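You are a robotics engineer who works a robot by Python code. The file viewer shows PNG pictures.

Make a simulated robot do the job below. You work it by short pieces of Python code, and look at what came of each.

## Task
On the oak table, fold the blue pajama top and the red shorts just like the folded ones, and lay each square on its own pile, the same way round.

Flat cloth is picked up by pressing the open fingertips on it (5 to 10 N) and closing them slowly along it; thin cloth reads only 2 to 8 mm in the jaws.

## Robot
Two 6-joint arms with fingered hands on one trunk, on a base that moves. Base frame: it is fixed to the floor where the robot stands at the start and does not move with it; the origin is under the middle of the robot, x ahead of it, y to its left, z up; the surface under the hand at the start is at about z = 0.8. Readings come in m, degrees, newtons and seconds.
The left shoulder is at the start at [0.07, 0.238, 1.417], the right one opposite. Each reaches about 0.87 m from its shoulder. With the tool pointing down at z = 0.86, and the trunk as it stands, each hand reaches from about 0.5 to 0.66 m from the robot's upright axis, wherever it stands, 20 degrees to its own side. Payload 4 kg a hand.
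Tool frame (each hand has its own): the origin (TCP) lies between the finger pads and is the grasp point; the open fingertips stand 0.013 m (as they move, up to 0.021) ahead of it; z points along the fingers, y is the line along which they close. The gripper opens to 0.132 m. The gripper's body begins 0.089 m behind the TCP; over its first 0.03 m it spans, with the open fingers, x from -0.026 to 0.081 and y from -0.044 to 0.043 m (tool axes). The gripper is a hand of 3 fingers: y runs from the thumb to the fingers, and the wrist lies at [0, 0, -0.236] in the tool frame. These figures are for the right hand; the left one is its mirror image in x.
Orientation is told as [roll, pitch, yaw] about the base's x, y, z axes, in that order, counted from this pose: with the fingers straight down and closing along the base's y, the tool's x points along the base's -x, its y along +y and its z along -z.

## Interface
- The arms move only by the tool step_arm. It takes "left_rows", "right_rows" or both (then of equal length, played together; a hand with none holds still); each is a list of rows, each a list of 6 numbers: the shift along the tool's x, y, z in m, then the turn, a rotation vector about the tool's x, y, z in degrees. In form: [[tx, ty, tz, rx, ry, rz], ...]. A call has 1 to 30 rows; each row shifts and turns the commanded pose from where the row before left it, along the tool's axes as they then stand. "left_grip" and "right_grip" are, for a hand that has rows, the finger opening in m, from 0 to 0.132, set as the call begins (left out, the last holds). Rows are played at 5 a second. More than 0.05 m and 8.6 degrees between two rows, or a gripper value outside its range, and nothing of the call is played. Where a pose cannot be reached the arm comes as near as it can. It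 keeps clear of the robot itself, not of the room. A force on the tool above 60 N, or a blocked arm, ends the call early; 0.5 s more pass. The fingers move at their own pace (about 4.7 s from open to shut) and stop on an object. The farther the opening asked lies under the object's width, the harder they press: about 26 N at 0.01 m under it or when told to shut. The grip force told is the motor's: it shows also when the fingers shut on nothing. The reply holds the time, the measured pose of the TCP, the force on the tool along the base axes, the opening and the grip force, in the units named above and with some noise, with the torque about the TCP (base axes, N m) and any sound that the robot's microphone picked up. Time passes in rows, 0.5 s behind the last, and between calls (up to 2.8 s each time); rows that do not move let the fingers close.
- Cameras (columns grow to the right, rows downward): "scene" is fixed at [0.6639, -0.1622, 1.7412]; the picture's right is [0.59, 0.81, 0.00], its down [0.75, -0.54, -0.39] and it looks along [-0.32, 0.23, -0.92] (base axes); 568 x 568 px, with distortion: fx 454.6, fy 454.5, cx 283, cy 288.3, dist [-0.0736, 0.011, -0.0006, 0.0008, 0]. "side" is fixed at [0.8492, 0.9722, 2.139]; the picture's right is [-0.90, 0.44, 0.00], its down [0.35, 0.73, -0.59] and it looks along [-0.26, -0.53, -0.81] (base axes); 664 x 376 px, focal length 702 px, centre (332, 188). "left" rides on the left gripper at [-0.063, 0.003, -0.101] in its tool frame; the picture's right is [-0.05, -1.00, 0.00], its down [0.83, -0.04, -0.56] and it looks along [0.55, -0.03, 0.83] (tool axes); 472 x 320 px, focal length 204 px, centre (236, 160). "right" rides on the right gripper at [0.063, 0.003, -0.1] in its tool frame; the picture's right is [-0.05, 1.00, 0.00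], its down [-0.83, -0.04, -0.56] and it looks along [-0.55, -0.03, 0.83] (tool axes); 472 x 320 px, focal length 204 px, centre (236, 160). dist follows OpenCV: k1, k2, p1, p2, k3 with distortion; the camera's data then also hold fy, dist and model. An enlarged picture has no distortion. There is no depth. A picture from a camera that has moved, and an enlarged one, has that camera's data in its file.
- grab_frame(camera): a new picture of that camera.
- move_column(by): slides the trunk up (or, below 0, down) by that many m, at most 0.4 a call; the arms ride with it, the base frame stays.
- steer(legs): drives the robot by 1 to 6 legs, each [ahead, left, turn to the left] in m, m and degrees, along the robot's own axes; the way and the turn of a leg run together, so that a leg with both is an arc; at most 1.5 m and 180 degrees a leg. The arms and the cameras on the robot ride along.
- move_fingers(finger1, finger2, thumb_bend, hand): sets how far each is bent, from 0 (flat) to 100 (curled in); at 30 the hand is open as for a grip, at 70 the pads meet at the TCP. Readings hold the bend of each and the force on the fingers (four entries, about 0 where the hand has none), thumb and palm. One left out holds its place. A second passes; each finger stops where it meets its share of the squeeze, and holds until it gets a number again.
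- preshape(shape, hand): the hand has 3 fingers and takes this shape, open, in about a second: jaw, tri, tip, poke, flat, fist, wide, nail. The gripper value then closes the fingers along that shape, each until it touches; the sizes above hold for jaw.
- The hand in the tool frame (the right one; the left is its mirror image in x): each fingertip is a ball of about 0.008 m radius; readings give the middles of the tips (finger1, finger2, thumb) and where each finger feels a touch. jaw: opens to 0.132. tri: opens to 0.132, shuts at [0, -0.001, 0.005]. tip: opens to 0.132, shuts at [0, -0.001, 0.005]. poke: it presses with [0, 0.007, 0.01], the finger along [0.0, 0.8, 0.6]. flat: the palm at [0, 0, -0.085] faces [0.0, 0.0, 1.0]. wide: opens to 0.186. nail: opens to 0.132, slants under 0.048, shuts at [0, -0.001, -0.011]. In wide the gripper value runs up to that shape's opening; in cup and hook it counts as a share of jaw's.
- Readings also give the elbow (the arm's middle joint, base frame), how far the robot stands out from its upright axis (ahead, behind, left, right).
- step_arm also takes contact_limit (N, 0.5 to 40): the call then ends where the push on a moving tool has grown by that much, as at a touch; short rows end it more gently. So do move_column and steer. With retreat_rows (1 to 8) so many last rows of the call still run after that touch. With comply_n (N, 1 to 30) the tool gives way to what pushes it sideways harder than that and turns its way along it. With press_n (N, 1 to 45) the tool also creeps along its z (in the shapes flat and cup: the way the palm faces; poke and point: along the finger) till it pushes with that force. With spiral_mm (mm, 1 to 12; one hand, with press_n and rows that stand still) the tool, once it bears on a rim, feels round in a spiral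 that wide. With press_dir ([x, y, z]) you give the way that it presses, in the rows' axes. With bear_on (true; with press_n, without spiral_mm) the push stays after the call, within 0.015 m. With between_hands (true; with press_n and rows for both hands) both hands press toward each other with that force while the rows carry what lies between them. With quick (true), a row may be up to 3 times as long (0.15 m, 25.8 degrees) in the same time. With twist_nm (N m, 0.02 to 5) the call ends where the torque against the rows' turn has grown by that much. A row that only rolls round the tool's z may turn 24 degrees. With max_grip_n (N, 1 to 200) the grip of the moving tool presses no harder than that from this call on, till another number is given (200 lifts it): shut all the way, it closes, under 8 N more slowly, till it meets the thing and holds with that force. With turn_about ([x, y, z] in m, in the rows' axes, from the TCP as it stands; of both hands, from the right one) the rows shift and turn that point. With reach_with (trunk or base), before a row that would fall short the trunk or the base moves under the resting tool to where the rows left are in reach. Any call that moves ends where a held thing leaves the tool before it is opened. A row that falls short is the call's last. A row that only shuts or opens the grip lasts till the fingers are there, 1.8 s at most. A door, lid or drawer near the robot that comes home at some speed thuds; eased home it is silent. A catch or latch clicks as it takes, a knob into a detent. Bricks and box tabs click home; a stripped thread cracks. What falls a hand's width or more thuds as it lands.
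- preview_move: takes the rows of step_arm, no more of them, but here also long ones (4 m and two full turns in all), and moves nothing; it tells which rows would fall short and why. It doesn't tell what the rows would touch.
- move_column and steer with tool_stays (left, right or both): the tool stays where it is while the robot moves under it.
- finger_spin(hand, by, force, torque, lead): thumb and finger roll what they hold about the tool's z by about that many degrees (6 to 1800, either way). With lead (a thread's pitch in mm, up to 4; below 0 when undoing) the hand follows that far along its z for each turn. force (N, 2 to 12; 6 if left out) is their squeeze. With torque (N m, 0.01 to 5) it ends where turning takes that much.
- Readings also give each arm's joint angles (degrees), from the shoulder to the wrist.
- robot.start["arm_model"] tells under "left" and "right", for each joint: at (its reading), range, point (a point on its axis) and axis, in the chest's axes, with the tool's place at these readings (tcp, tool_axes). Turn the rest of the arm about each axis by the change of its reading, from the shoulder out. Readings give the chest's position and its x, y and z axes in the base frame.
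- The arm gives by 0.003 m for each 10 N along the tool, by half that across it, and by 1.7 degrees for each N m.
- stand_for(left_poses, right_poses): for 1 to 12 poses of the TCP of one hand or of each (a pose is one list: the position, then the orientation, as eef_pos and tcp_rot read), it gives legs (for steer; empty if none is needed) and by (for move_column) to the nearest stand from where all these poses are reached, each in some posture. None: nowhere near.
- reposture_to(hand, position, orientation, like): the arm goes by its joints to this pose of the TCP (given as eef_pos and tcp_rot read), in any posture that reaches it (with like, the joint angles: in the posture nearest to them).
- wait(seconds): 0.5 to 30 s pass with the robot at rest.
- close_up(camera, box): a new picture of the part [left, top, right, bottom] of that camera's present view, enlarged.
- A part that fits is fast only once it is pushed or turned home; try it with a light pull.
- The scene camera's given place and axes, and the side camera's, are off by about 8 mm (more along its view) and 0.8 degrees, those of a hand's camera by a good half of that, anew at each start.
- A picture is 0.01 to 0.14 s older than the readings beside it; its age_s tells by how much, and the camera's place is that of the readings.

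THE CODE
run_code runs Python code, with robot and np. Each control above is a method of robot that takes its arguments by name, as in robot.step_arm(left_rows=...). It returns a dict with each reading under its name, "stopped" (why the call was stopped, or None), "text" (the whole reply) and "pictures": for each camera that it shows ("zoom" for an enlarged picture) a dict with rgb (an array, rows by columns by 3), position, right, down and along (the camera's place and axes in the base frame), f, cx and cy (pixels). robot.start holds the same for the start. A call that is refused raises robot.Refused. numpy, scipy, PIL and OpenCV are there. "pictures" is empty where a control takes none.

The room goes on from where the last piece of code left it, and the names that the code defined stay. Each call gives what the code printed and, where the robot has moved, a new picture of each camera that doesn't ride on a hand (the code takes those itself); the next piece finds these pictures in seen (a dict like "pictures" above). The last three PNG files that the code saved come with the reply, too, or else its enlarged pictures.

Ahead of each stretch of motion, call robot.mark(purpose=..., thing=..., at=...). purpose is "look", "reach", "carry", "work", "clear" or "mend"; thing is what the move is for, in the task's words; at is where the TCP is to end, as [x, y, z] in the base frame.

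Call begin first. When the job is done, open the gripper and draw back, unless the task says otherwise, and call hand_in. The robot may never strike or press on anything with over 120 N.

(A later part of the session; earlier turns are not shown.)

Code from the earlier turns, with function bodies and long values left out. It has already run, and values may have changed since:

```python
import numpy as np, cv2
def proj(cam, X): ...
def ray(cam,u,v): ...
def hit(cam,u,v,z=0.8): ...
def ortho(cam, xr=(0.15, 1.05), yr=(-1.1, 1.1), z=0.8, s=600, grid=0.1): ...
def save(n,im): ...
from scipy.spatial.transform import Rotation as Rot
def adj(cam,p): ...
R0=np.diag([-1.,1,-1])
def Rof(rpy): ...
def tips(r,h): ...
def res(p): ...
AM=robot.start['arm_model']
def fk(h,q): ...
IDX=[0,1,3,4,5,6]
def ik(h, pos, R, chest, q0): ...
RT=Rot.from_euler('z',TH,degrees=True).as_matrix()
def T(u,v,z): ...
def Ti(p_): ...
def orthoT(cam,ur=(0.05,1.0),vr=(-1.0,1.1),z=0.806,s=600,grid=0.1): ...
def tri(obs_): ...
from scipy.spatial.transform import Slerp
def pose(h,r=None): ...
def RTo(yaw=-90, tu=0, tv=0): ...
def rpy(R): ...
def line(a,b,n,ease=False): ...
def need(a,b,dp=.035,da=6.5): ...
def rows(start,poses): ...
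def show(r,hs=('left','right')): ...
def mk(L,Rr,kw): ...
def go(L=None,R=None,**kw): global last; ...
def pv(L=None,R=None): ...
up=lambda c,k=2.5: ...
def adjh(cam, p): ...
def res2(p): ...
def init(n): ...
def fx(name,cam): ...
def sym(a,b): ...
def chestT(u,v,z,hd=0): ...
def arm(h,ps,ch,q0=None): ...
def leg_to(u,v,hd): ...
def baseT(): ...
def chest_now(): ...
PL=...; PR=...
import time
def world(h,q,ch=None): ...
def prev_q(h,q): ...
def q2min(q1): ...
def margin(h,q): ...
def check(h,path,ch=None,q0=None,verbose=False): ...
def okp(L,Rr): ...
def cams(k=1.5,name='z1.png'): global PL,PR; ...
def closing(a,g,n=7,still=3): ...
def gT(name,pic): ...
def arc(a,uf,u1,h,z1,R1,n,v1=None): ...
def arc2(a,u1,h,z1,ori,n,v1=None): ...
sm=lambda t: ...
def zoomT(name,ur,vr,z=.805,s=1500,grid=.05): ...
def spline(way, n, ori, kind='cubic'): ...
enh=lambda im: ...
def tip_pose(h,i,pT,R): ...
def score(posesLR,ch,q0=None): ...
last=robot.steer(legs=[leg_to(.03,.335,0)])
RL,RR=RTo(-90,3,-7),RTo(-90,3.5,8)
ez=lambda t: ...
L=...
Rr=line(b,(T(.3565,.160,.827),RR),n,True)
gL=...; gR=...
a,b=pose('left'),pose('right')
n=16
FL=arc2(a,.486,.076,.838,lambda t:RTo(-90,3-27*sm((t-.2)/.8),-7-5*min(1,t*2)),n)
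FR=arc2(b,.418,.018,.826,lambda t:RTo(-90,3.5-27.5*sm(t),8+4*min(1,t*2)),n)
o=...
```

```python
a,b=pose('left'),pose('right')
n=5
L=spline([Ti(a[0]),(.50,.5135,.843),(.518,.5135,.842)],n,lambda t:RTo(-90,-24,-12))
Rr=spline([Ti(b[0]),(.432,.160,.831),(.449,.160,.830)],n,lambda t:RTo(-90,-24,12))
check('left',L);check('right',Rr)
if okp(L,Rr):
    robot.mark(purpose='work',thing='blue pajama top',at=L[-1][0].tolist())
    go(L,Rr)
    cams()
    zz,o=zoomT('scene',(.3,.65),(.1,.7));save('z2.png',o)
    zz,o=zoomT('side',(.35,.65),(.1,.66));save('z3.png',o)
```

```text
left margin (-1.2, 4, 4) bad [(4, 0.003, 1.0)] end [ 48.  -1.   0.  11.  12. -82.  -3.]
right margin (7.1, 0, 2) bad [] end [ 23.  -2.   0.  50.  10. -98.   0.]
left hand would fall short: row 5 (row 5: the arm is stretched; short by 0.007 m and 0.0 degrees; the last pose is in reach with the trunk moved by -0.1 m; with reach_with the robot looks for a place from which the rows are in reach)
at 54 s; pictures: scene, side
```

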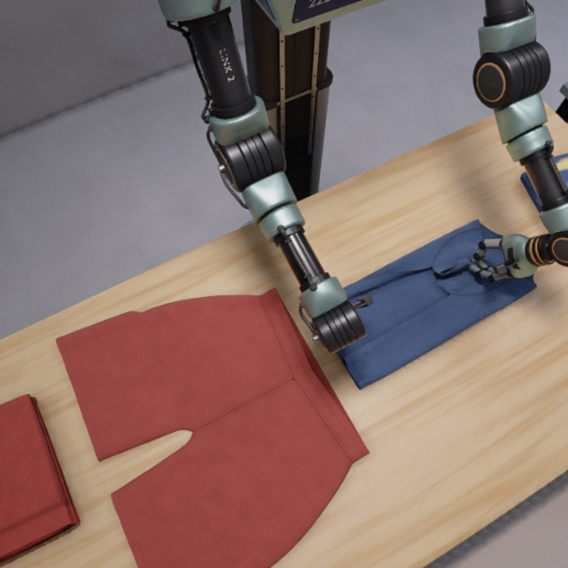

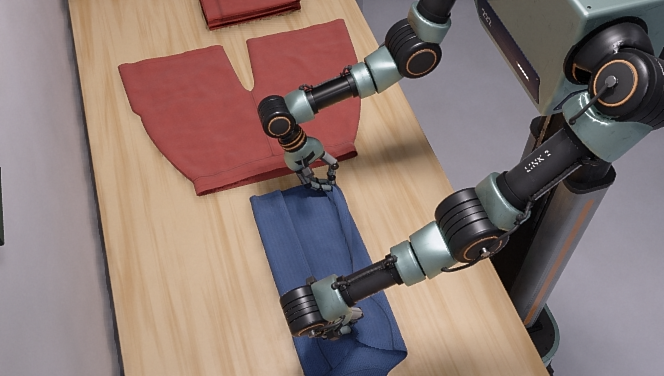

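```python
L=spline([Ti(a[0]),(.50,.5135,.843),(.518,.5135,.842)],n,lambda t:RTo(-90,-24+8*t,-12))
check('left',L)
if okp(L,Rr):
    robot.mark(purpose='work',thing='blue pajama top',at=L[-1][0].tolist())
    go(L,Rr)
    cams()
    zz,o=zoomT('scene',(.3,.65),(.1,.7));save('z2.png',o)
    zz,o=zoomT('side',(.35,.65),(.1,.66));save('z3.png',o)
```

```text
left margin (11.7, 3, 2) bad [] end [ 31.  -0.   0.  42.  12. -90.  -1.]
every row is in reach
t 55.3 stopped None base [0.0744, 0.3252, -8.3] chest [0.0773, 0.3237, 1.4399]
left T [0.5184 0.5137 0.8416] rpy [-16.3, -11.8, -96.4] F [-0.3, 0.3, -0.1] w 0.0 gf 26.1 q [30.5, -0.8, 0.0, 43.9, 11.3, -90.4, -1.1] ff [0.0, 0.1, 0.0, 0.0, 0.1, 0.1]
right T [0.4494 0.1603 0.8301] rpy [-24.1, 11.6, -100.5] F [-0.7, 0.2, 0.3] w 0.0 gf 26.0 q [22.0, -2.0, 0.0, 52.9, 10.3, -98.4, 0.4] ff [0.0, 0.1, 0.1, 0.1, 0.0, 0.0]
at 56 s; pictures: scene, side, z1.png, z2.png, z3.png
```

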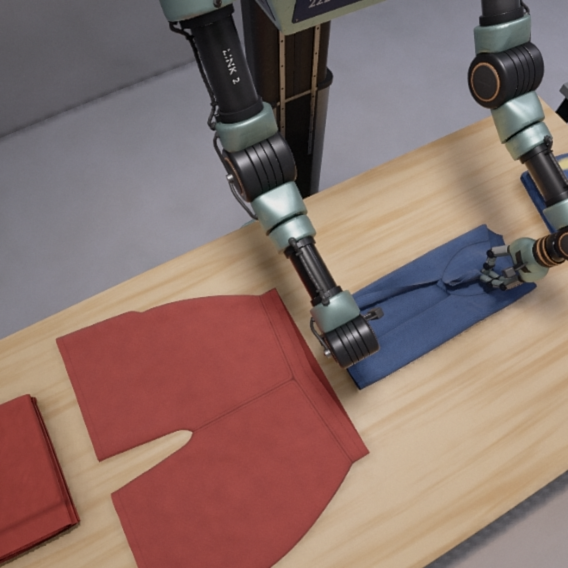

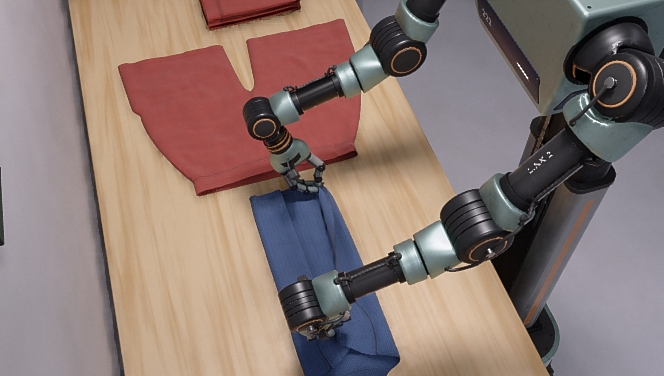

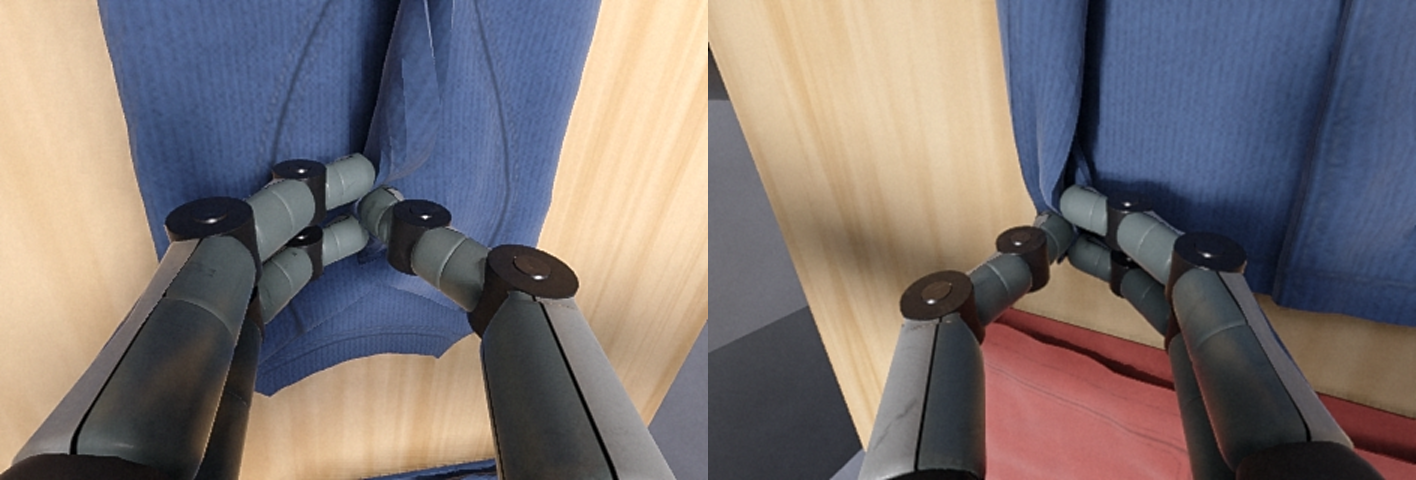

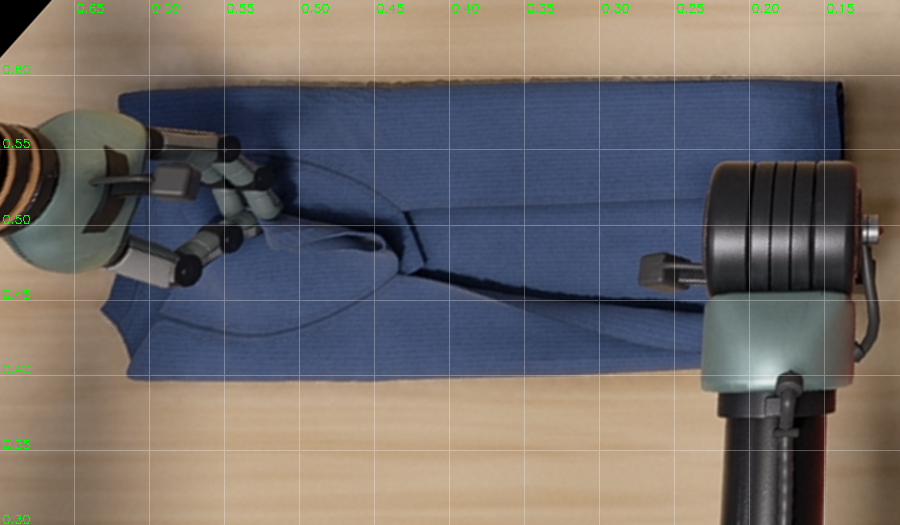

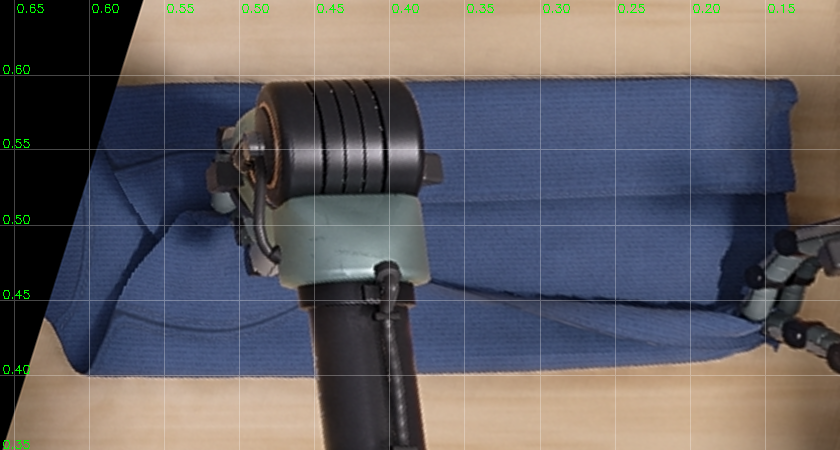

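```python
a,b=pose('left'),pose('right')
n=7
L=[(T(.518+.012*sm((i/n-.3)/.7),.5135,.842),RTo(-90,-16+16*sm(i/n),-12)) for i in range(1,n+1)]
Rr=[(T(.449+.008*sm((i/n-.3)/.7),.160,.830+.003*i/n),RTo(-90,-24+22*sm(i/n),12)) for i in range(1,n+1)]
if okp(L,Rr):
    robot.mark(purpose='clear',thing='blue pajama top',at=L[-1][0].tolist())
    go(L,Rr,left_grip=.04,right_grip=.04)
    cams()
    zz,o=zoomT('scene',(.3,.65),(.1,.7));save('z2.png',o)
    zz,o=zoomT('side',(.35,.65),(.1,.66));save('z3.png',up(zz,2))
```

```text
every row is in reach
t 57.4 stopped None base [0.0744, 0.3252, -8.3] chest [0.0762, 0.3237, 1.4399]
left T [0.5294 0.5134 0.8423] rpy [-0.3, -12.1, -98.3] F [-0.3, 0.6, -0.3] w 0.0418 gf 0.0 q [17.1, -0.8, 0.0, 65.9, 11.4, -83.4, -1.4] ff [0.0, 0.1, 0.1, 0.0, 0.0, 0.0]
right T [0.4568 0.1597 0.8327] rpy [-2.1, 11.8, -98.3] F [-0.3, 0.1, -0.6] w 0.0409 gf 0.1 q [4.5, -2.4, 0.0, 80.4, 9.4, -86.8, -0.4] ff [0.1, 0.0, 0.1, 0.0, 0.1, 0.1]
at 57 s; pictures: scene, side, z1.png, z2.png, z3.png
```

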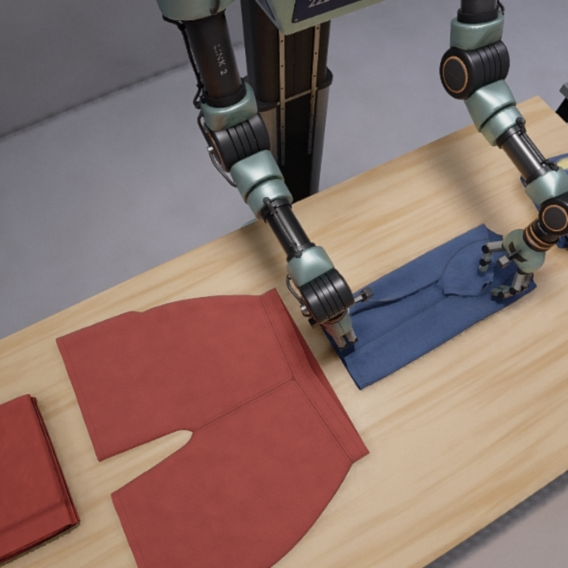

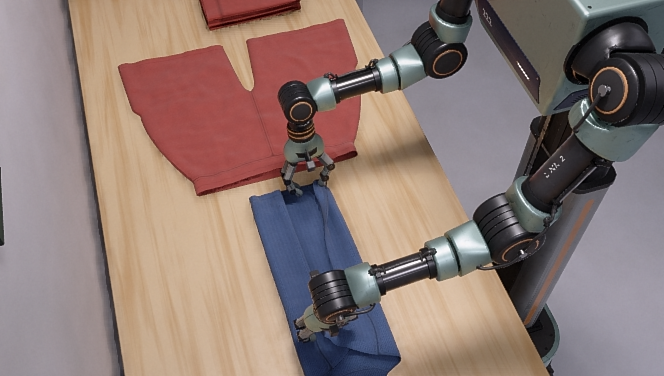

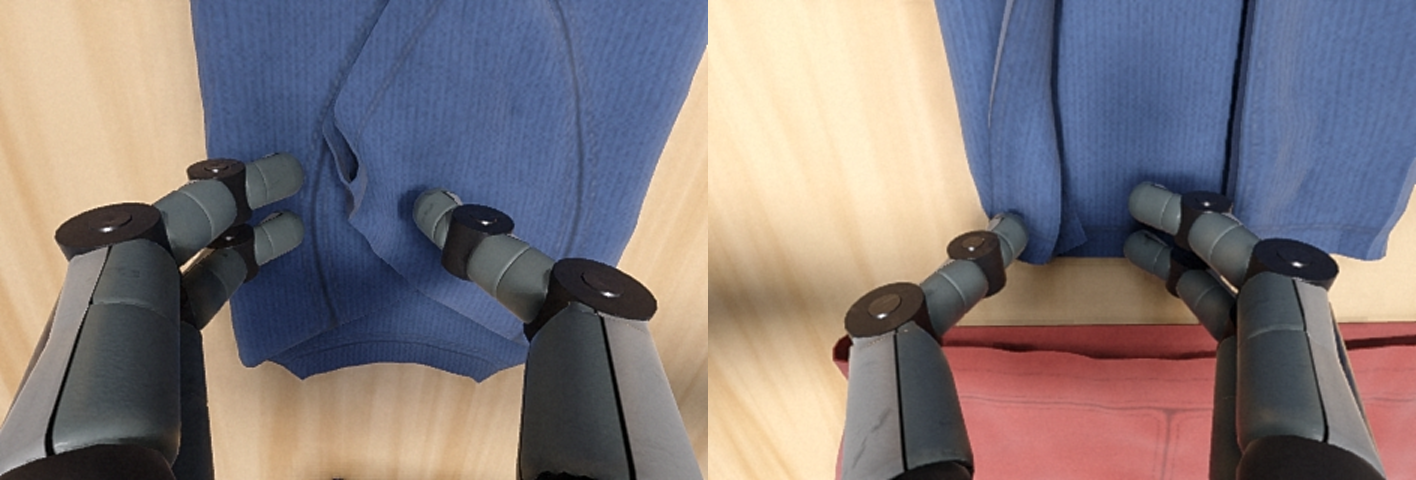

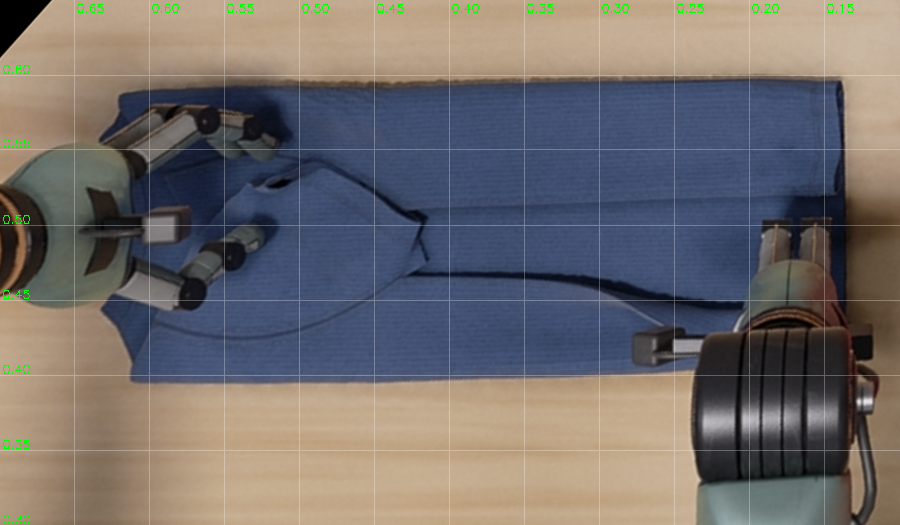

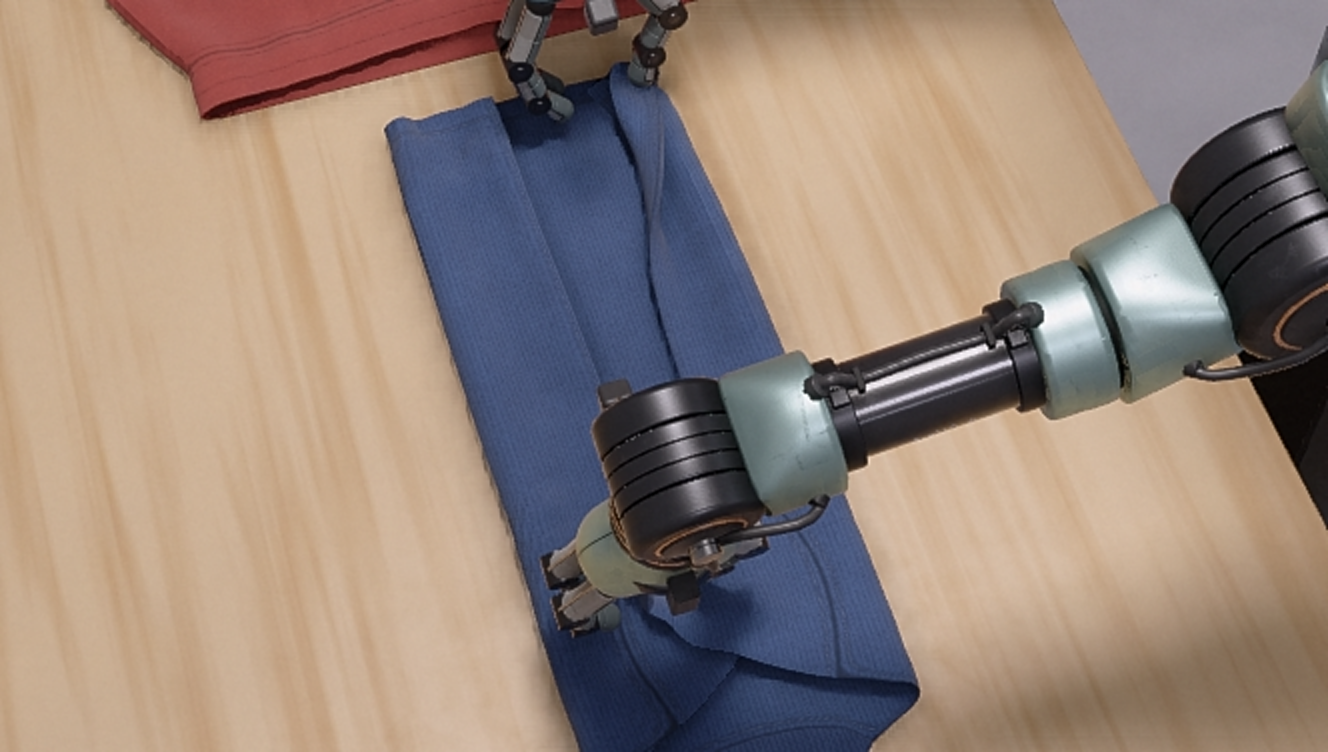

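```python
z3_=robot.close_up(camera='right',box=[140,60,330,200])['pictures']['zoom']
z4_=robot.close_up(camera='left',box=[170,40,340,200])['pictures']['zoom']
z5_=robot.close_up(camera='side',box=[275,165,355,245])['pictures']['zoom']
save('z1.png',up(z3_,2.5));save('z2.png',up(z4_,2));save('z3.png',enh(up(z5_,2)))
print(Ti(tips(last,'right')[2]))
```

```text
[0.42756707 0.16026189 0.83022224]
at 57 s; pictures: z1.png, z2.png, z3.png
```

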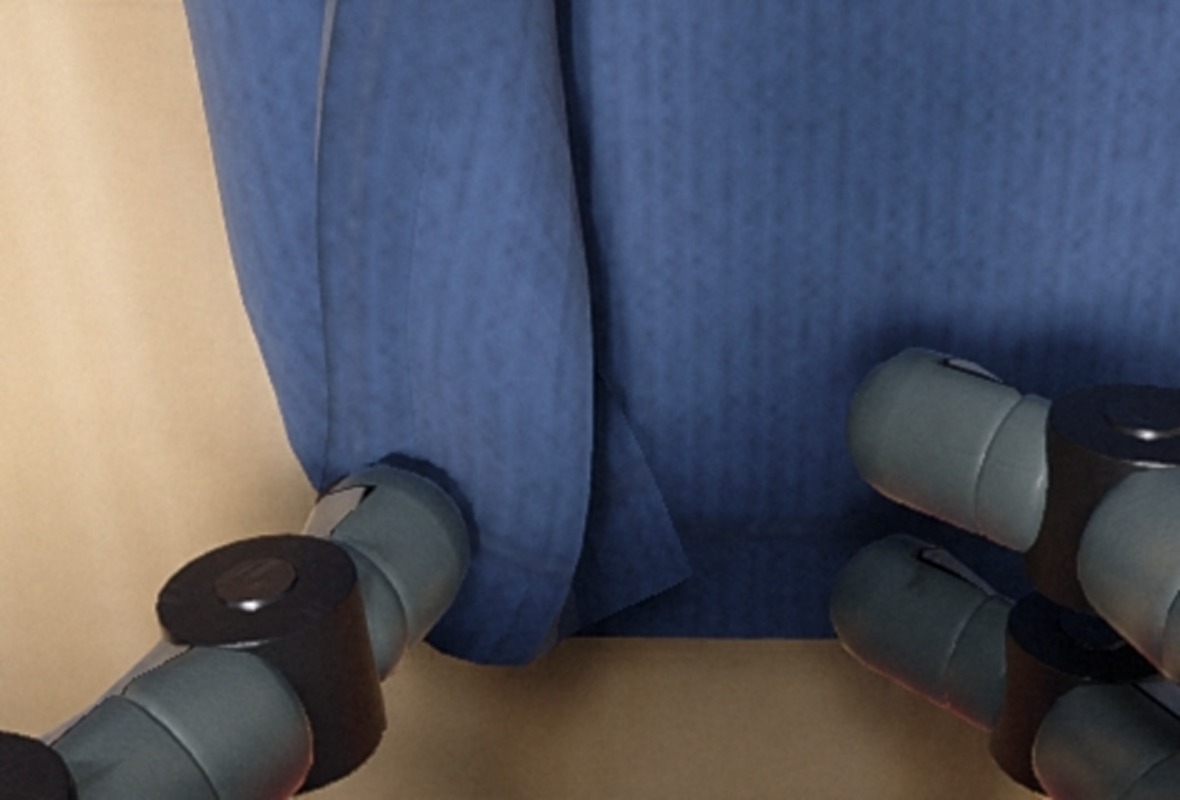

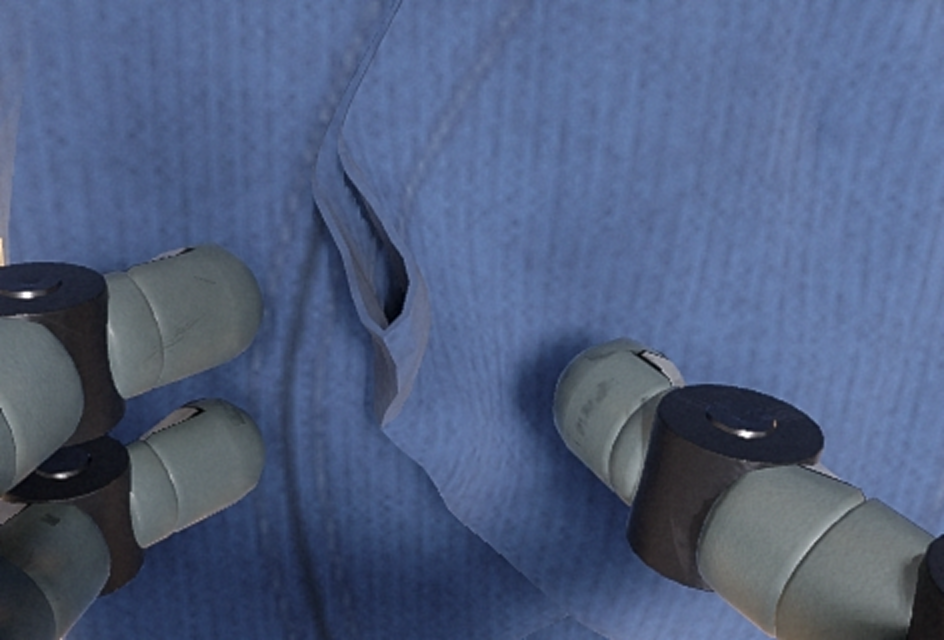

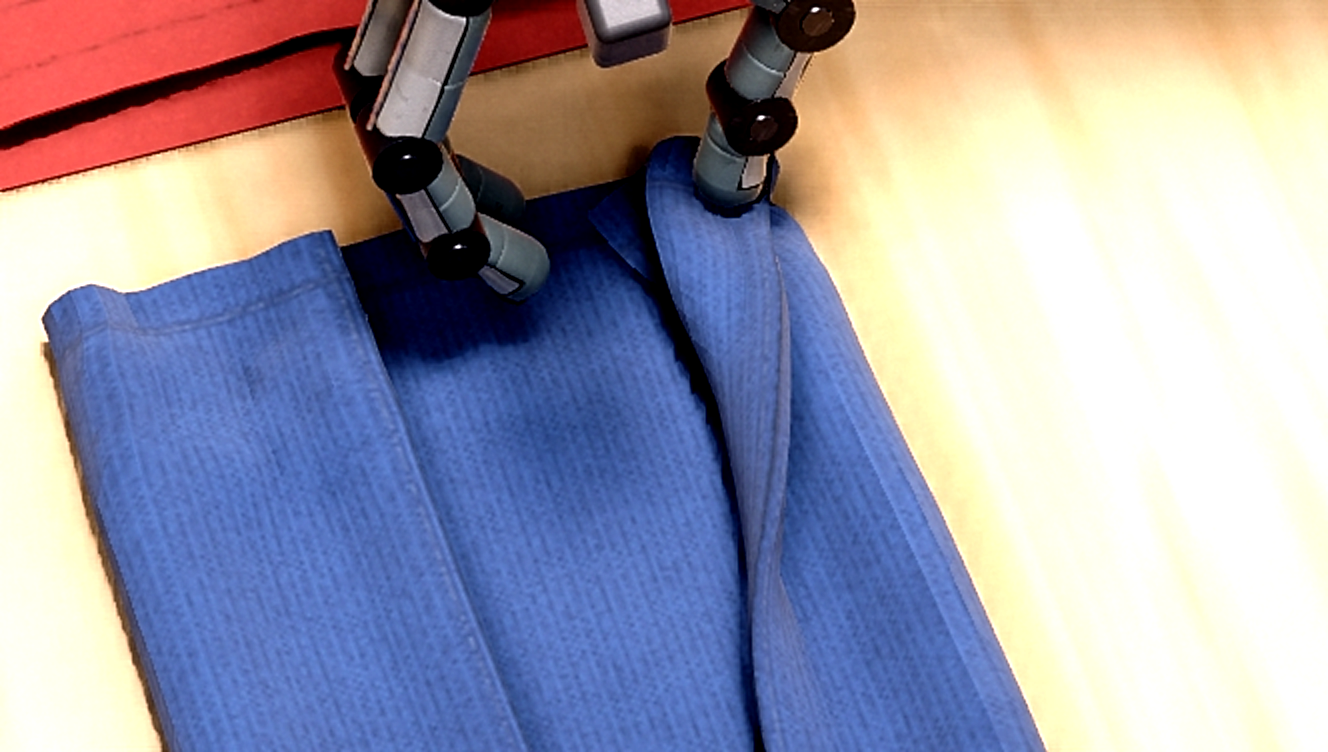

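```python
a,b=pose('left'),pose('right')
n=8
th0=Ti(tips(last,'right')[2])
Rr=[tip_pose('right',2,(th0[0]+.05*i/n,.1603,th0[2]-.003*min(1,i/3)),RTo(-90,-2+16*sm(i/n*1.5),12)) for i in range(1,n+1)]
L=line(a,(T(.53,.50,.90),RTo(-90,0,-12)),n,True)
if okp(L,Rr):
    robot.mark(purpose='work',thing='blue pajama top',at=Rr[-1][0].tolist())
    go(L,Rr)
    cams()
    zz,o=zoomT('scene',(.3,.65),(.1,.7));save('z2.png',o)
    z5_=robot.close_up(camera='side',box=[245,165,355,275])['pictures']['zoom'];save('z3.png',enh(up(z5_,2)))
```

```text
every row is in reach
t 59.4 stopped None base [0.0744, 0.3252, -8.3] chest [0.0763, 0.3237, 1.4399]
left T [0.5297 0.4994 0.8999] rpy [0.2, -12.1, -98.1] F [-0.6, 0.3, -0.3] w 0.0418 gf 0.1 q [15.3, -2.9, 0.0, 78.8, 9.3, -93.6, 1.3] ff [0.0, 0.1, 0.0, 0.0, 0.0, 0.0]
right T [0.5045 0.1585 0.8374] rpy [13.7, 11.9, -96.9] F [0.0, 0.1, -0.7] w 0.0411 gf 0.0 q [1.6, -2.3, 0.0, 83.4, 10.1, -71.4, -2.1] ff [0.1, 0.0, 0.1, 0.1, 0.1, 0.0]
at 61 s; pictures: scene, side, z1.png, z2.png, z3.png
```

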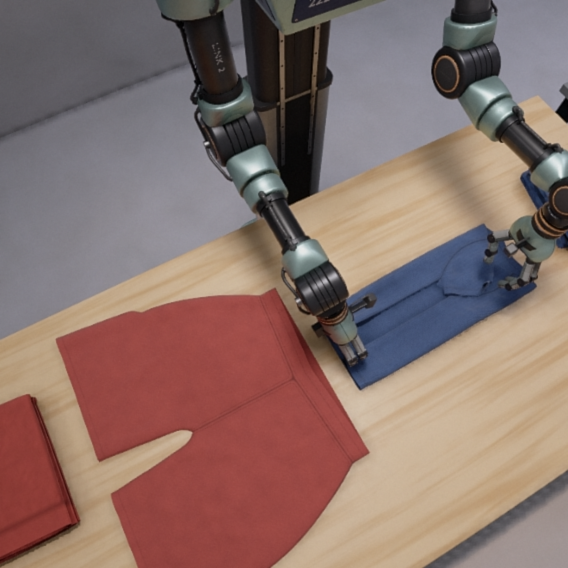

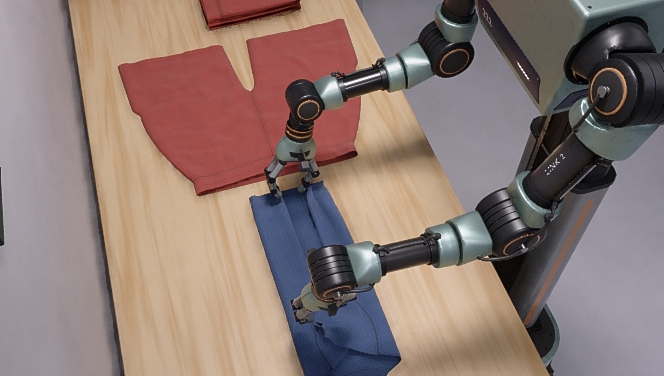

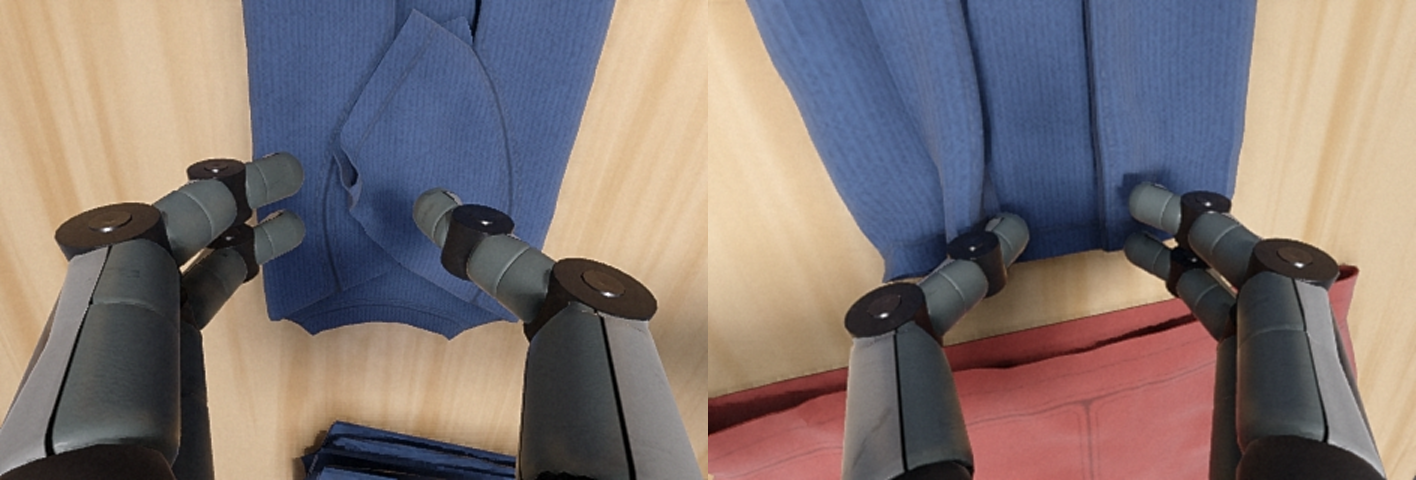

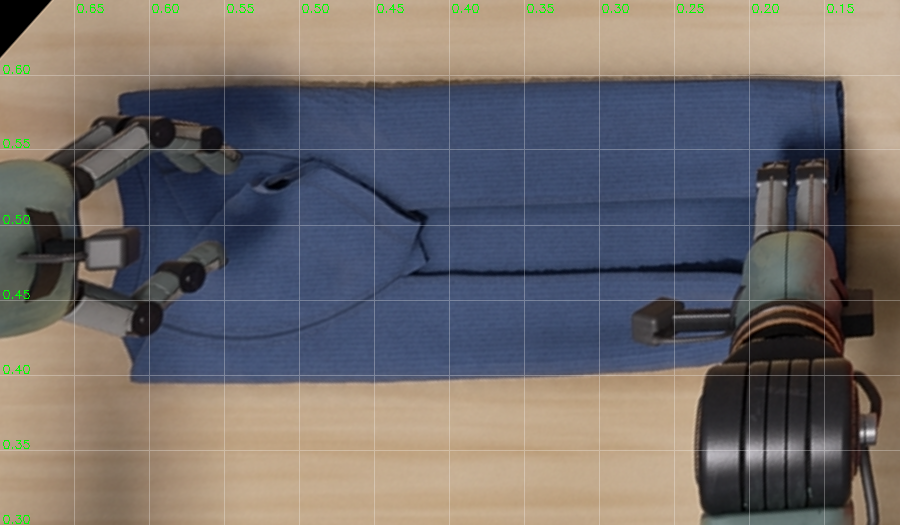

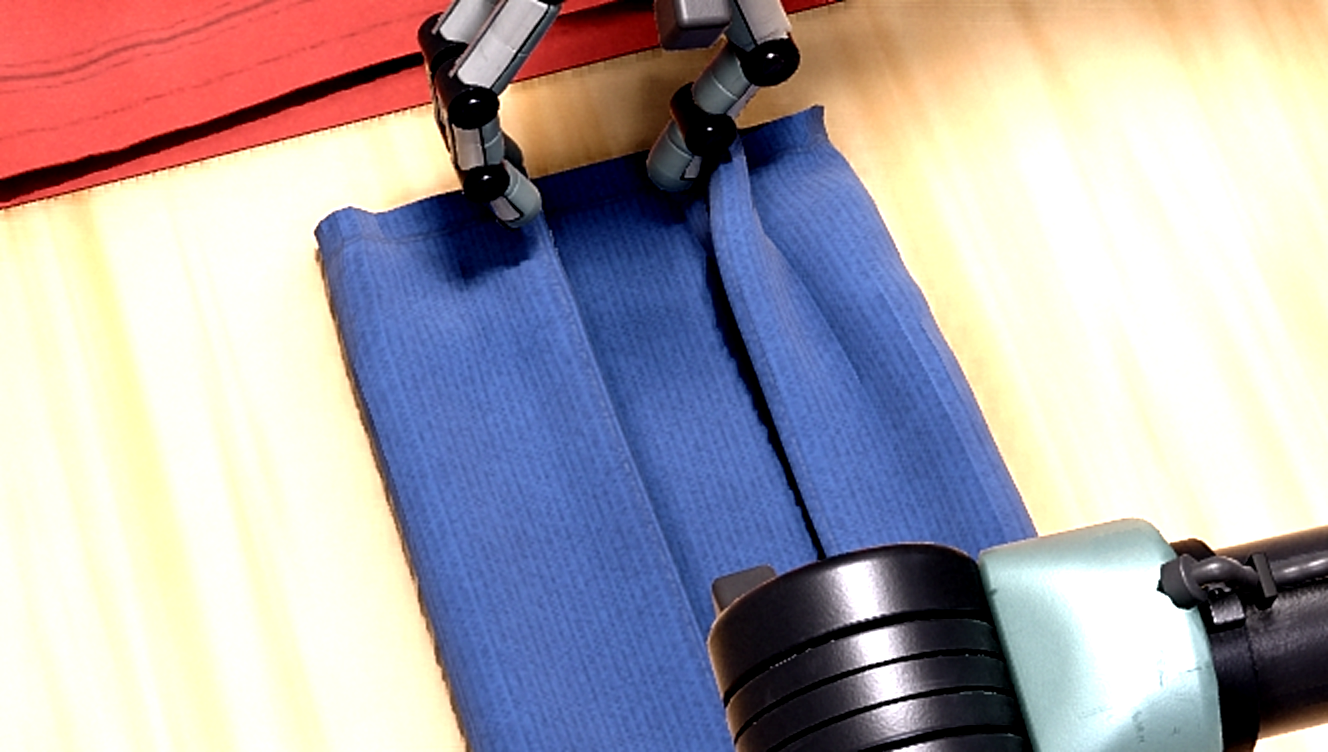

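```python
def segd(p1,q1,p2,q2):
    d1,d2,r=q1-p1,q2-p2,p1-p2; a,e_,f_=d1@d1,d2@d2,d2@r
    if a<1e-9 and e_<1e-9: return np.linalg.norm(r)
    if a<1e-9: s=0;t=np.clip(f_/e_,0,1)
    else:
        c=d1@r
        if e_<1e-9: t=0;s=np.clip(-c/a,0,1)
        else:
            b=d1@d2;den=a*e_-b*b; s=np.clip((b*f_-c*e_)/den,0,1) if den>1e-12 else 0
            t=(b*s+f_)/e_
            if t<0: t=0;s=np.clip(-c/a,0,1)
            elif t>1: t=1;s=np.clip((b-c)/a,0,1)
    return np.linalg.norm(p1+d1*s-p2-d2*t)
def caps(h,q):
    p_,R,pts=fk(h,q); sx=-1 if h=='left' else 1; P_=lambda x,y,z:p_+R@np.array([sx*x,y,z])
    return [(pts[3],pts[5],.048),(pts[5],pts[5],.064),(pts[5],P_(0,0,-.11),.042),(P_(.066,0,-.105),P_(.066,0,-.105),.026),(P_(0,.045,-.06),P_(0,-.045,-.06),.028),(P_(0,.02,0),P_(0,-.02,0),.022)]
def clear(qL,qR):
    return min(segd(a,b,c,d)-r1-r2 for a,b,r1 in caps('left',qL) for c,d,r2 in caps('right',qR))
# fast analytic-ish IK: wrist centre by Newton on 3 joints, then the wrist
def wrist_of(h,q): return fk(h,q)[2][5]
def fik(h,pos,R,ch,q0):
    Rc=Rot.from_euler('z',ch[3],degrees=True).as_matrix()
    pl=Rc.T@(np.array(pos)-np.array(ch[:3])); Rl=Rc.T@R
    q=np.array(q0,float)
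    for it in range(25):
        p_,R_,pts,axs=fk2(h,q)
        e_=np.r_[pl-p_,.25*Rot.from_matrix(Rl@R_.T).as_rotvec()]
        if np.linalg.norm(e_)<2e-4: break
        J=np.array([np.r_[np.cross(axs[i],p_-pts[i]),.25*axs[i]] for i in IDX]).T
        dq=np.degrees(J.T@np.linalg.solve(J@J.T+1e-4*np.eye(6),e_)); dq*=min(1,25/np.abs(dq).max())
        q[IDX]+=dq; q[3]=max(q[3],11.5)
    return q,np.linalg.norm(e_)
_A={h:dict(P=np.array(AM[h]['point']),A=np.array([np.array(a)/(np.linalg.norm(a) or 1) for a in AM[h]['axis']]),at=np.array(AM[h]['at']),tcp=np.array(AM[h]['tcp']),ta=np.array(AM[h]['tool_axes']).T) for h in AM}
def fk2(h,q):
    m=_A[h];R=np.eye(3);t=np.zeros(3);pts=[];axs=[]
    for i in range(7):
        p_=m['P'][i];pts.append(R@p_+t);axs.append(R@m['A'][i])
        if i==2: continue
        Ri=cv2.Rodrigues(m['A'][i]*np.radians(q[i]-m['at'][i]))[0]
        t=R@(p_-Ri@p_)+t;R=R@Ri
    return R@m['tcp']+t,R@m['ta'],pts,axs
def fk(h,q): return fk2(h,q)[:3]
def RTc(yaw,tx=0,ty=0):
    # yaw in the table frame, then tilts about the tool's own y (closing axis) and x
    return RT@Rot.from_euler('z',yaw,degrees=True).as_matrix()@R0@Rot.from_euler('YX',[ty,tx],degrees=True).as_matrix()
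def pair(psL,psR,ch,qL0=None,qR0=None):
    relL=rpy(psL[1])[2]-ch[3];relR=rpy(psR[1])[2]-ch[3]
    wr=lambda x:(x+180)%360-180
    qL,eL=fik('left',*psL,ch,qL0 if qL0 is not None else [40,-5,0,60,0,-95,wr(relL+90)])
    qR,eR=fik('right',*psR,ch,qR0 if qR0 is not None else [40,-5,0,60,0,-95,-wr(relR+90)])
    mL=margin('left',qL);mR=margin('right',qR);c=clear(qL,qR)
    return min(mL.min()-eL*1000,mR.min()-eR*1000,c*400),qL,qR,c,mL,mR
from scipy.optimize import minimize
def best_stand(fL,fR,hd,x0,tiltmax=12):
    def f(x):
        return -pair(fL(np.clip(x[3],-tiltmax,tiltmax)),fR(np.clip(x[4],-tiltmax,tiltmax)),chestT(x[0]/100,x[1]/100,x[2]/100,hd))[0]
    r=minimize(f,x0,method='Nelder-Mead',options=dict(maxfev=350,initial_simplex=np.vstack([x0,x0+np.diag([4,4,5,6,6])])))
    x=r.x;x[3:]=np.clip(x[3:],-tiltmax,tiltmax)
    s_,qL,qR,c,_,_=pair(fL(x[3]),fR(x[4]),chestT(x[0]/100,x[1]/100,x[2]/100,hd))
    print('hd',hd,'score',round(s_,1),'x',x.round(1),'qL',qL.round(),'qR',qR.round(),'clear',round(c,3)); return x
t0=time.time()
for hd in(0,-15,-25,-35,-45):
    d=np.array([np.cos(np.radians(hd)),np.sin(np.radians(hd))])
    b0=np.array([.505,.16])-.6*d
    best_stand(lambda t:(T(.575,.165,.817),RTo(0,t,0)),lambda t:(T(.435,.165,.817),RTo(0,t,0)),hd,np.r_[b0*100,118,0,0.])
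print(time.time()-t0)
```

```text
hd 0 score -21.5 x [ -8.   16.9 123.2   5.3  -1.4] qL [ 67. -22.   0.  12. -11. -73. 113.] qR [  26.  -33.    0.   75.  -30. -105.  -81.] clear -0.053
hd -15 score -12.0 x [  3.   41.4 118.7  -0.7  -8.1] qL [ 68. -32.   0.  12. -11. -84. 136.] qR [  20.  -22.    0.   99.  -27. -127. -111.] clear -0.03
hd -25 score -11.6 x [ -2.6  46.8 110.9   7.9   1.1] qL [ 78. -25.   0.  12. -11. -85. 140.] qR [  37.  -25.    0.   87.  -24. -123. -113.] clear -0.025
hd -35 score -7.6 x [  7.6  56.9 116.1   4.8  -2.7] qL [ 72. -27.   0.  12. -12. -84. 152.] qR [  31.  -20.    0.   89.  -21. -122. -126.] clear -0.019
hd -45 score -5.1 x [ 12.4  64.  114.1   4.9   3.2] qL [ 75. -25.   0.  12. -11. -86. 160.] qR [  35.  -18.    0.   87.  -15. -120. -133.] clear 0.005
13.780908346176147
at 61 s; pictures: none, as the robot has not moved
```

```python
def search(mkp,hd,x0,steps,lims,label='',umax=None,fev=450):
    # x = [u,v,z (cm), params...]
    lims=np.array(lims,float)
    if umax is None: umax=(.134-.035-max(-.05*np.cos(np.radians(hd))+.105*abs(np.sin(np.radians(hd))),-.05))*100
    def ev(x):
        x=x.copy();x[3:]=np.clip(x[3:],lims[:,0],lims[:,1]);x[0]=min(x[0],umax);x[2]=max(x[2],108)
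        a_,b_=mkp(x[3:]);return x,pair(a_,b_,chestT(x[0]/100,x[1]/100,x[2]/100,hd))
    def f(x):
        xc,r=ev(x); return -r[0]+.05*np.abs(x-xc).sum()
    x0=np.array(x0,float)
    for k in range(2):
        r=minimize(f,x0,method='Nelder-Mead',options=dict(maxfev=fev,initial_simplex=np.vstack([x0,x0+np.diag(np.r_[4,4,5,steps])/(1+k)])));x0=ev(r.x)[0]
    x,(s_,qL,qR,c,_,_)=ev(x0)
    print(label,'hd',hd,'score',round(s_,1),'x',x.round(1).tolist(),'qL',qL.round().astype(int).tolist(),'qR',qR.round().astype(int).tolist(),'clear',round(c,3)); return x
def RTy(yaw,t):
    # lean t about the closing axis; t>0: fingers lean toward the direction yaw (table frame)
    d=np.array([np.cos(np.radians(yaw)),np.sin(np.radians(yaw))]); return RTo(yaw,t*d[0],t*d[1])
t0=time.time()
# closing along u, leaning sideways; left far
for hd in(0,-15,-30):
    d=np.array([np.cos(np.radians(hd)),np.sin(np.radians(hd))]);b0=np.array([.505,.16])-.58*d
    search(lambda t:((T(.575,.16,.817),RTo(-90,0,t[0])),(T(.435,.16,.817),RTo(-90,0,t[1]))),hd,np.r_[b0*100,120,-20,20],[5,-5],[(-25,25),(-25,25)],'close u')
# closing along v, right far
for hd in(40,55,70):
    d=np.array([np.cos(np.radians(hd)),np.sin(np.radians(hd))]);b0=np.array([.505,.16])-.6*d
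    search(lambda t:((T(.432,.165,.817),RTo(180,t[0],0)),(T(.578,.165,.817),RTo(180,t[1],0))),hd,np.r_[b0*100,115,10,-5],[5,-5],[(-22,22),(-22,22)],'close v mirror')
print(time.time()-t0)
```

```text
close u hd 0 score -0.3 x [-6.5, 24.2, 120.7, -25.0, 25.0] qL [66, -20, 0, 12, 17, -72, 14] qR [20, -10, 0, 96, 17, -113, 10] clear 0.015
close u hd -15 score 3.4 x [-6.9, 37.3, 121.5, -25.0, 25.0] qL [64, -16, 0, 16, 16, -69, 25] qR [32, -9, 0, 76, 18, -112, -4] clear 0.015
close u hd -30 score 6.1 x [-4.7, 51.8, 118.2, -25.0, 25.0] qL [66, -14, 0, 19, 14, -69, 39] qR [51, -9, 0, 48, 18, -109, -18] clear 0.015
close v mirror hd 40 score -6.4 x [7.0, -26.5, 119.9, 22.0, 14.8] qL [18, -16, 0, 99, -2, -100, -128] qR [68, -26, 0, 12, -24, -76, 159] clear 0.046
close v mirror hd 55 score -5.0 x [4.2, -35.3, 108.0, 13.7, 21.5] qL [57, -24, 0, 56, -5, -103, -127] qR [80, -15, 0, 12, -23, -84, 161] clear -0.012
close v mirror hd 70 score -15.9 x [1.7, -33.8, 109.3, 22.0, -11.3] qL [76, -36, 0, 12, 5, -73, -127] qR [74, 15, 0, 23, 14, -104, 148] clear 0.102
29.947583436965942
at 61 s; pictures: none, as the robot has not moved
```

```python
def RTl(yaw,lean,fw=0):
    # yaw of the tool in the table frame; lean about the closing axis (>0: fingers lean toward direction 'yaw'); fw about tool x
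    return RTy(yaw,lean)@Rot.from_euler('x',fw,degrees=True).as_matrix()
t0=time.time()
for hd in(25,35,45):
    d=np.array([np.cos(np.radians(hd)),np.sin(np.radians(hd))]);b0=np.array([.505,.16])-.56*d+.06*np.array([-d[1],d[0]])*(-1)
    search(lambda t:((T(.437,.162,.817),RTl(-45+t[2],t[0])),(T(.573,.162,.817),RTl(45+t[3],t[1]))),hd,np.r_[b0*100,120,18,10,0,0],[-5,-5,6,-6],[(-20,20),(-20,20),(-10,15),(-25,10)],'diag mirror',fev=400)
print(time.time()-t0)
zz,o=zoomT('scene',(.35,.65),(.08,.33),s=2500,grid=.02);save('z1.png',o)
zz,o=zoomT('side',(.35,.65),(.08,.33),s=2500,grid=.02);save('z2.png',o)
```

```text
diag mirror hd 25 score -2.8 x [-2.9, -13.0, 121.8, 19.9, 9.0, -10.0, -11.7] qL [25, -14, 0, 86, 7, -106, 18] qR [67, -23, 0, 12, -11, -72, -75] clear 0.012
diag mirror hd 35 score -0.6 x [1.7, -21.2, 120.0, 20.0, 5.7, -10.0, 1.6] qL [31, -13, 0, 80, 9, -109, 10] qR [69, -20, 0, 13, -8, -77, -81] clear 0.02
diag mirror hd 45 score 2.0 x [5.3, -28.7, 123.6, 20.0, 9.9, -10.0, -8.5] qL [40, -13, 0, 59, 11, -100, 0] qR [65, -18, 0, 14, -12, -71, -63] clear 0.016
13.185374021530151
at 61 s; pictures: z1.png, z2.png
```

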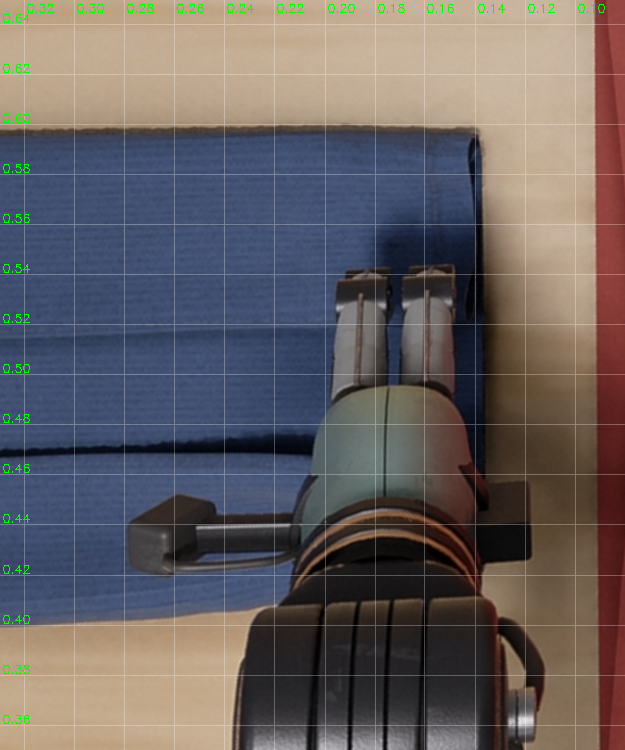

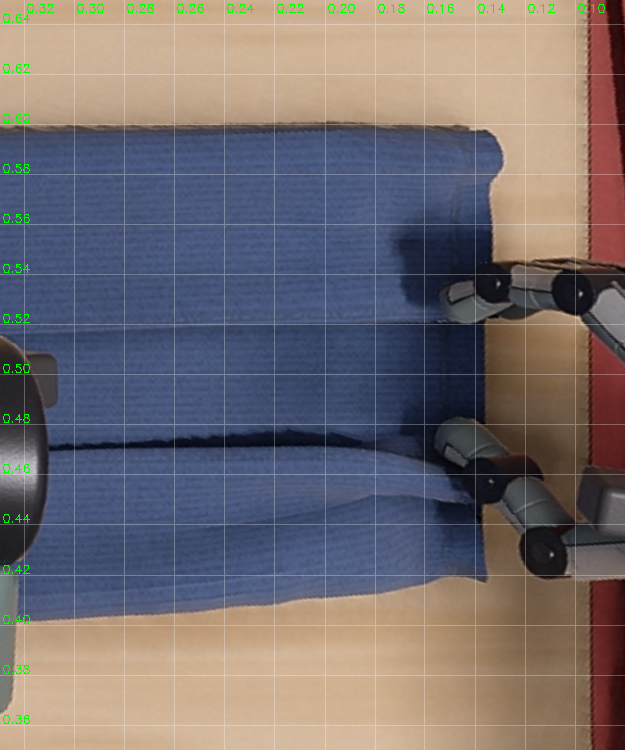

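```python
t0=time.time()
for hd,yl,yr,sg in[(30,-60,60,1),(30,-60,-120,-1),(40,-60,60,1),(40,-60,-120,-1)]:
    d=np.array([np.cos(np.radians(hd)),np.sin(np.radians(hd))]);b0=np.array([.505,.16])-.56*d+.06*np.array([-d[1],d[0]])*(-1)
    search(lambda t:((T(.443,.160,.817),RTl(yl,t[0])),(T(.571,.160,.817),RTl(yr,sg*t[1]))),hd,np.r_[b0*100,120,20,18],[-5,-5],[(-22,22),(-22,22)],'yaw %d %d'%(yl,yr),fev=300)
print(time.time()-t0)
```

```text
yaw -60 60 hd 30 score 3.0 x [-8.0, -19.6, 114.8, 22.0, 22.0] qL [49, -11, 0, 58, 15, -104, 13] qR [67, -17, 0, 24, -1, -71, -106] clear 0.007
yaw -60 -120 hd 30 score 3.0 x [-8.1, -19.5, 115.0, 22.0, 22.0] qL [49, -12, 0, 58, 15, -104, 13] qR [67, -16, 0, 24, -1, -70, 74] clear 0.007
yaw -60 60 hd 40 score -0.9 x [7.0, -26.2, 128.9, 12.7, 10.6] qL [30, -12, 0, 67, 2, -98, -3] qR [60, -21, 0, 12, -11, -63, -89] clear -0.001
yaw -60 -120 hd 40 score -1.0 x [7.0, -26.3, 128.3, 11.5, 10.2] qL [30, -13, 0, 68, 0, -99, -3] qR [61, -21, 0, 12, -11, -64, 91] clear -0.002
11.192629337310791
at 61 s; pictures: none, as the robot has not moved
```

```python
cr=fx('right',robot.grab_frame(camera='right')['pictures']['right']); p_,R_=pose('right')
for nm,u,v,x in[('thumb big',118.7,203,.011),('thumb small',177,163,.009),('fing big',391,173,.023),('fing small',331,135,.021),('thumb big edge',92,210,.011),('fing big edge',420,178,.023)]:
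    o=R_.T@(cr['position']-p_); d=R_.T@ray(cr,u,v); print(nm,(o+d*(x-o[0])/d[0]).round(4))
print(last['right_fingertips'],last['time_s'])
```

```text
thumb big [ 0.011  -0.0488 -0.0474]
thumb small [ 0.009  -0.0338 -0.0186]
fing big [ 0.023   0.0472 -0.0502]
fing small [ 0.021   0.0405 -0.0183]
thumb big edge [ 0.011  -0.0574 -0.0506]
fing big edge [ 0.023   0.0542 -0.0531]
[[0.0124, 0.0277, 0.005], [-0.0121, 0.028, 0.0048], [0.0, -0.0291, 0.0036]] 59.4
at 61 s; pictures: none, as the robot has not moved
```

```python
def caps(h,q):
    p_,R,pts=fk(h,q); sx=-1 if h=='left' else 1; P_=lambda x,y,z:p_+R@np.array([sx*x,y,z])
    return [(pts[3],pts[5],.048),(pts[5],pts[5],.064),(pts[5],P_(0,0,-.11),.042),(P_(.066,0,-.105),P_(.066,0,-.105),.026),(P_(0,.034,-.055),P_(0,-.034,-.055),.023),(P_(0,.015,-.005),P_(0,-.015,-.005),.02)]
def keys(x):
    RL_,RR_=RTl(-60,x[3],-6),RTl(60,x[4],-6)
    return [((T(.446,.160,.819),RL_),(T(.567,.160,.819),RR_)),
            ((T(.460,.168,.819),RL_),(T(.553,.168,.819),RR_)),
            ((T(.460,.185,.885),RTl(-60,x[3]+4,-6)),(T(.553,.185,.885),RTl(60,x[4]+6,-6))),
            ((T(.460,.20,.845),RTl(-60,x[3]+2,-6)),(T(.553,.20,.845),RTl(60,x[4]+12,-6)))]
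def evk(x,hd):
    ch=chestT(x[0]/100,x[1]/100,x[2]/100,hd); return [pair(a_,b_,ch) for a_,b_ in keys(x)]
t0=time.time()
for hd in(28,35):
    def f(x):
        xc=x.copy();xc[3:]=np.clip(x[3:],0,22);xc[2]=max(x[2],112)
        return -min(r[0] for r in evk(xc,hd))+.2*np.abs(x-xc).sum()
    x0=np.array([-6.,-19 -(hd-30)*.9,116,21,20])
    r=minimize(f,x0,method='Nelder-Mead',options=dict(maxfev=260,initial_simplex=np.vstack([x0,x0+np.diag([3,3,3,-4,-4])])))
    print(hd,r.x.round(1),round(-r.fun,1))
    for k in evk(r.x,hd): print('   ',round(k[0],1),k[1].round(),k[2].round(),round(k[3],3))
print(time.time()-t0)
```

```text
28 [ -9.4 -17.6 112.   19.1  22. ] 1.7
    1.7 [  46.  -15.    0.   69.    8. -106.   16.] [  75.  -14.    0.   14.    9.  -71. -111.] 0.033
    3.6 [  50.  -14.    0.   63.    9. -103.   16.] [  69.  -16.    0.   25.    7.  -76. -110.] 0.01
    2.6 [  56.  -10.    0.   64.   17. -109.   18.] [  67.  -17.    0.   39.    7.  -82. -108.] 0.015
    2.0 [  54.   -9.    0.   60.   15. -105.   15.] [  60.  -18.    0.   43.    8.  -73. -111.] 0.012
35 [ -6.9 -24.  112.   17.6  21.5] 3.3
    3.3 [  53.  -15.    0.   57.    8. -103.   10.] [  74.  -13.    0.   16.    7.  -71. -105.] 0.032
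    3.3 [ 57. -14.   0.  49.   9. -99.   9.] [  70.  -15.    0.   23.    6.  -74. -104.] 0.008
    4.0 [  63.  -11.    0.   49.   17. -105.   11.] [  68.  -16.    0.   38.    5.  -81. -103.] 0.013
    3.3 [ 63. -10.   0.  44.  15. -99.   8.] [  61.  -17.    0.   41.    5.  -72. -105.] 0.009
8.164204359054565
at 61 s; pictures: none, as the robot has not moved
```

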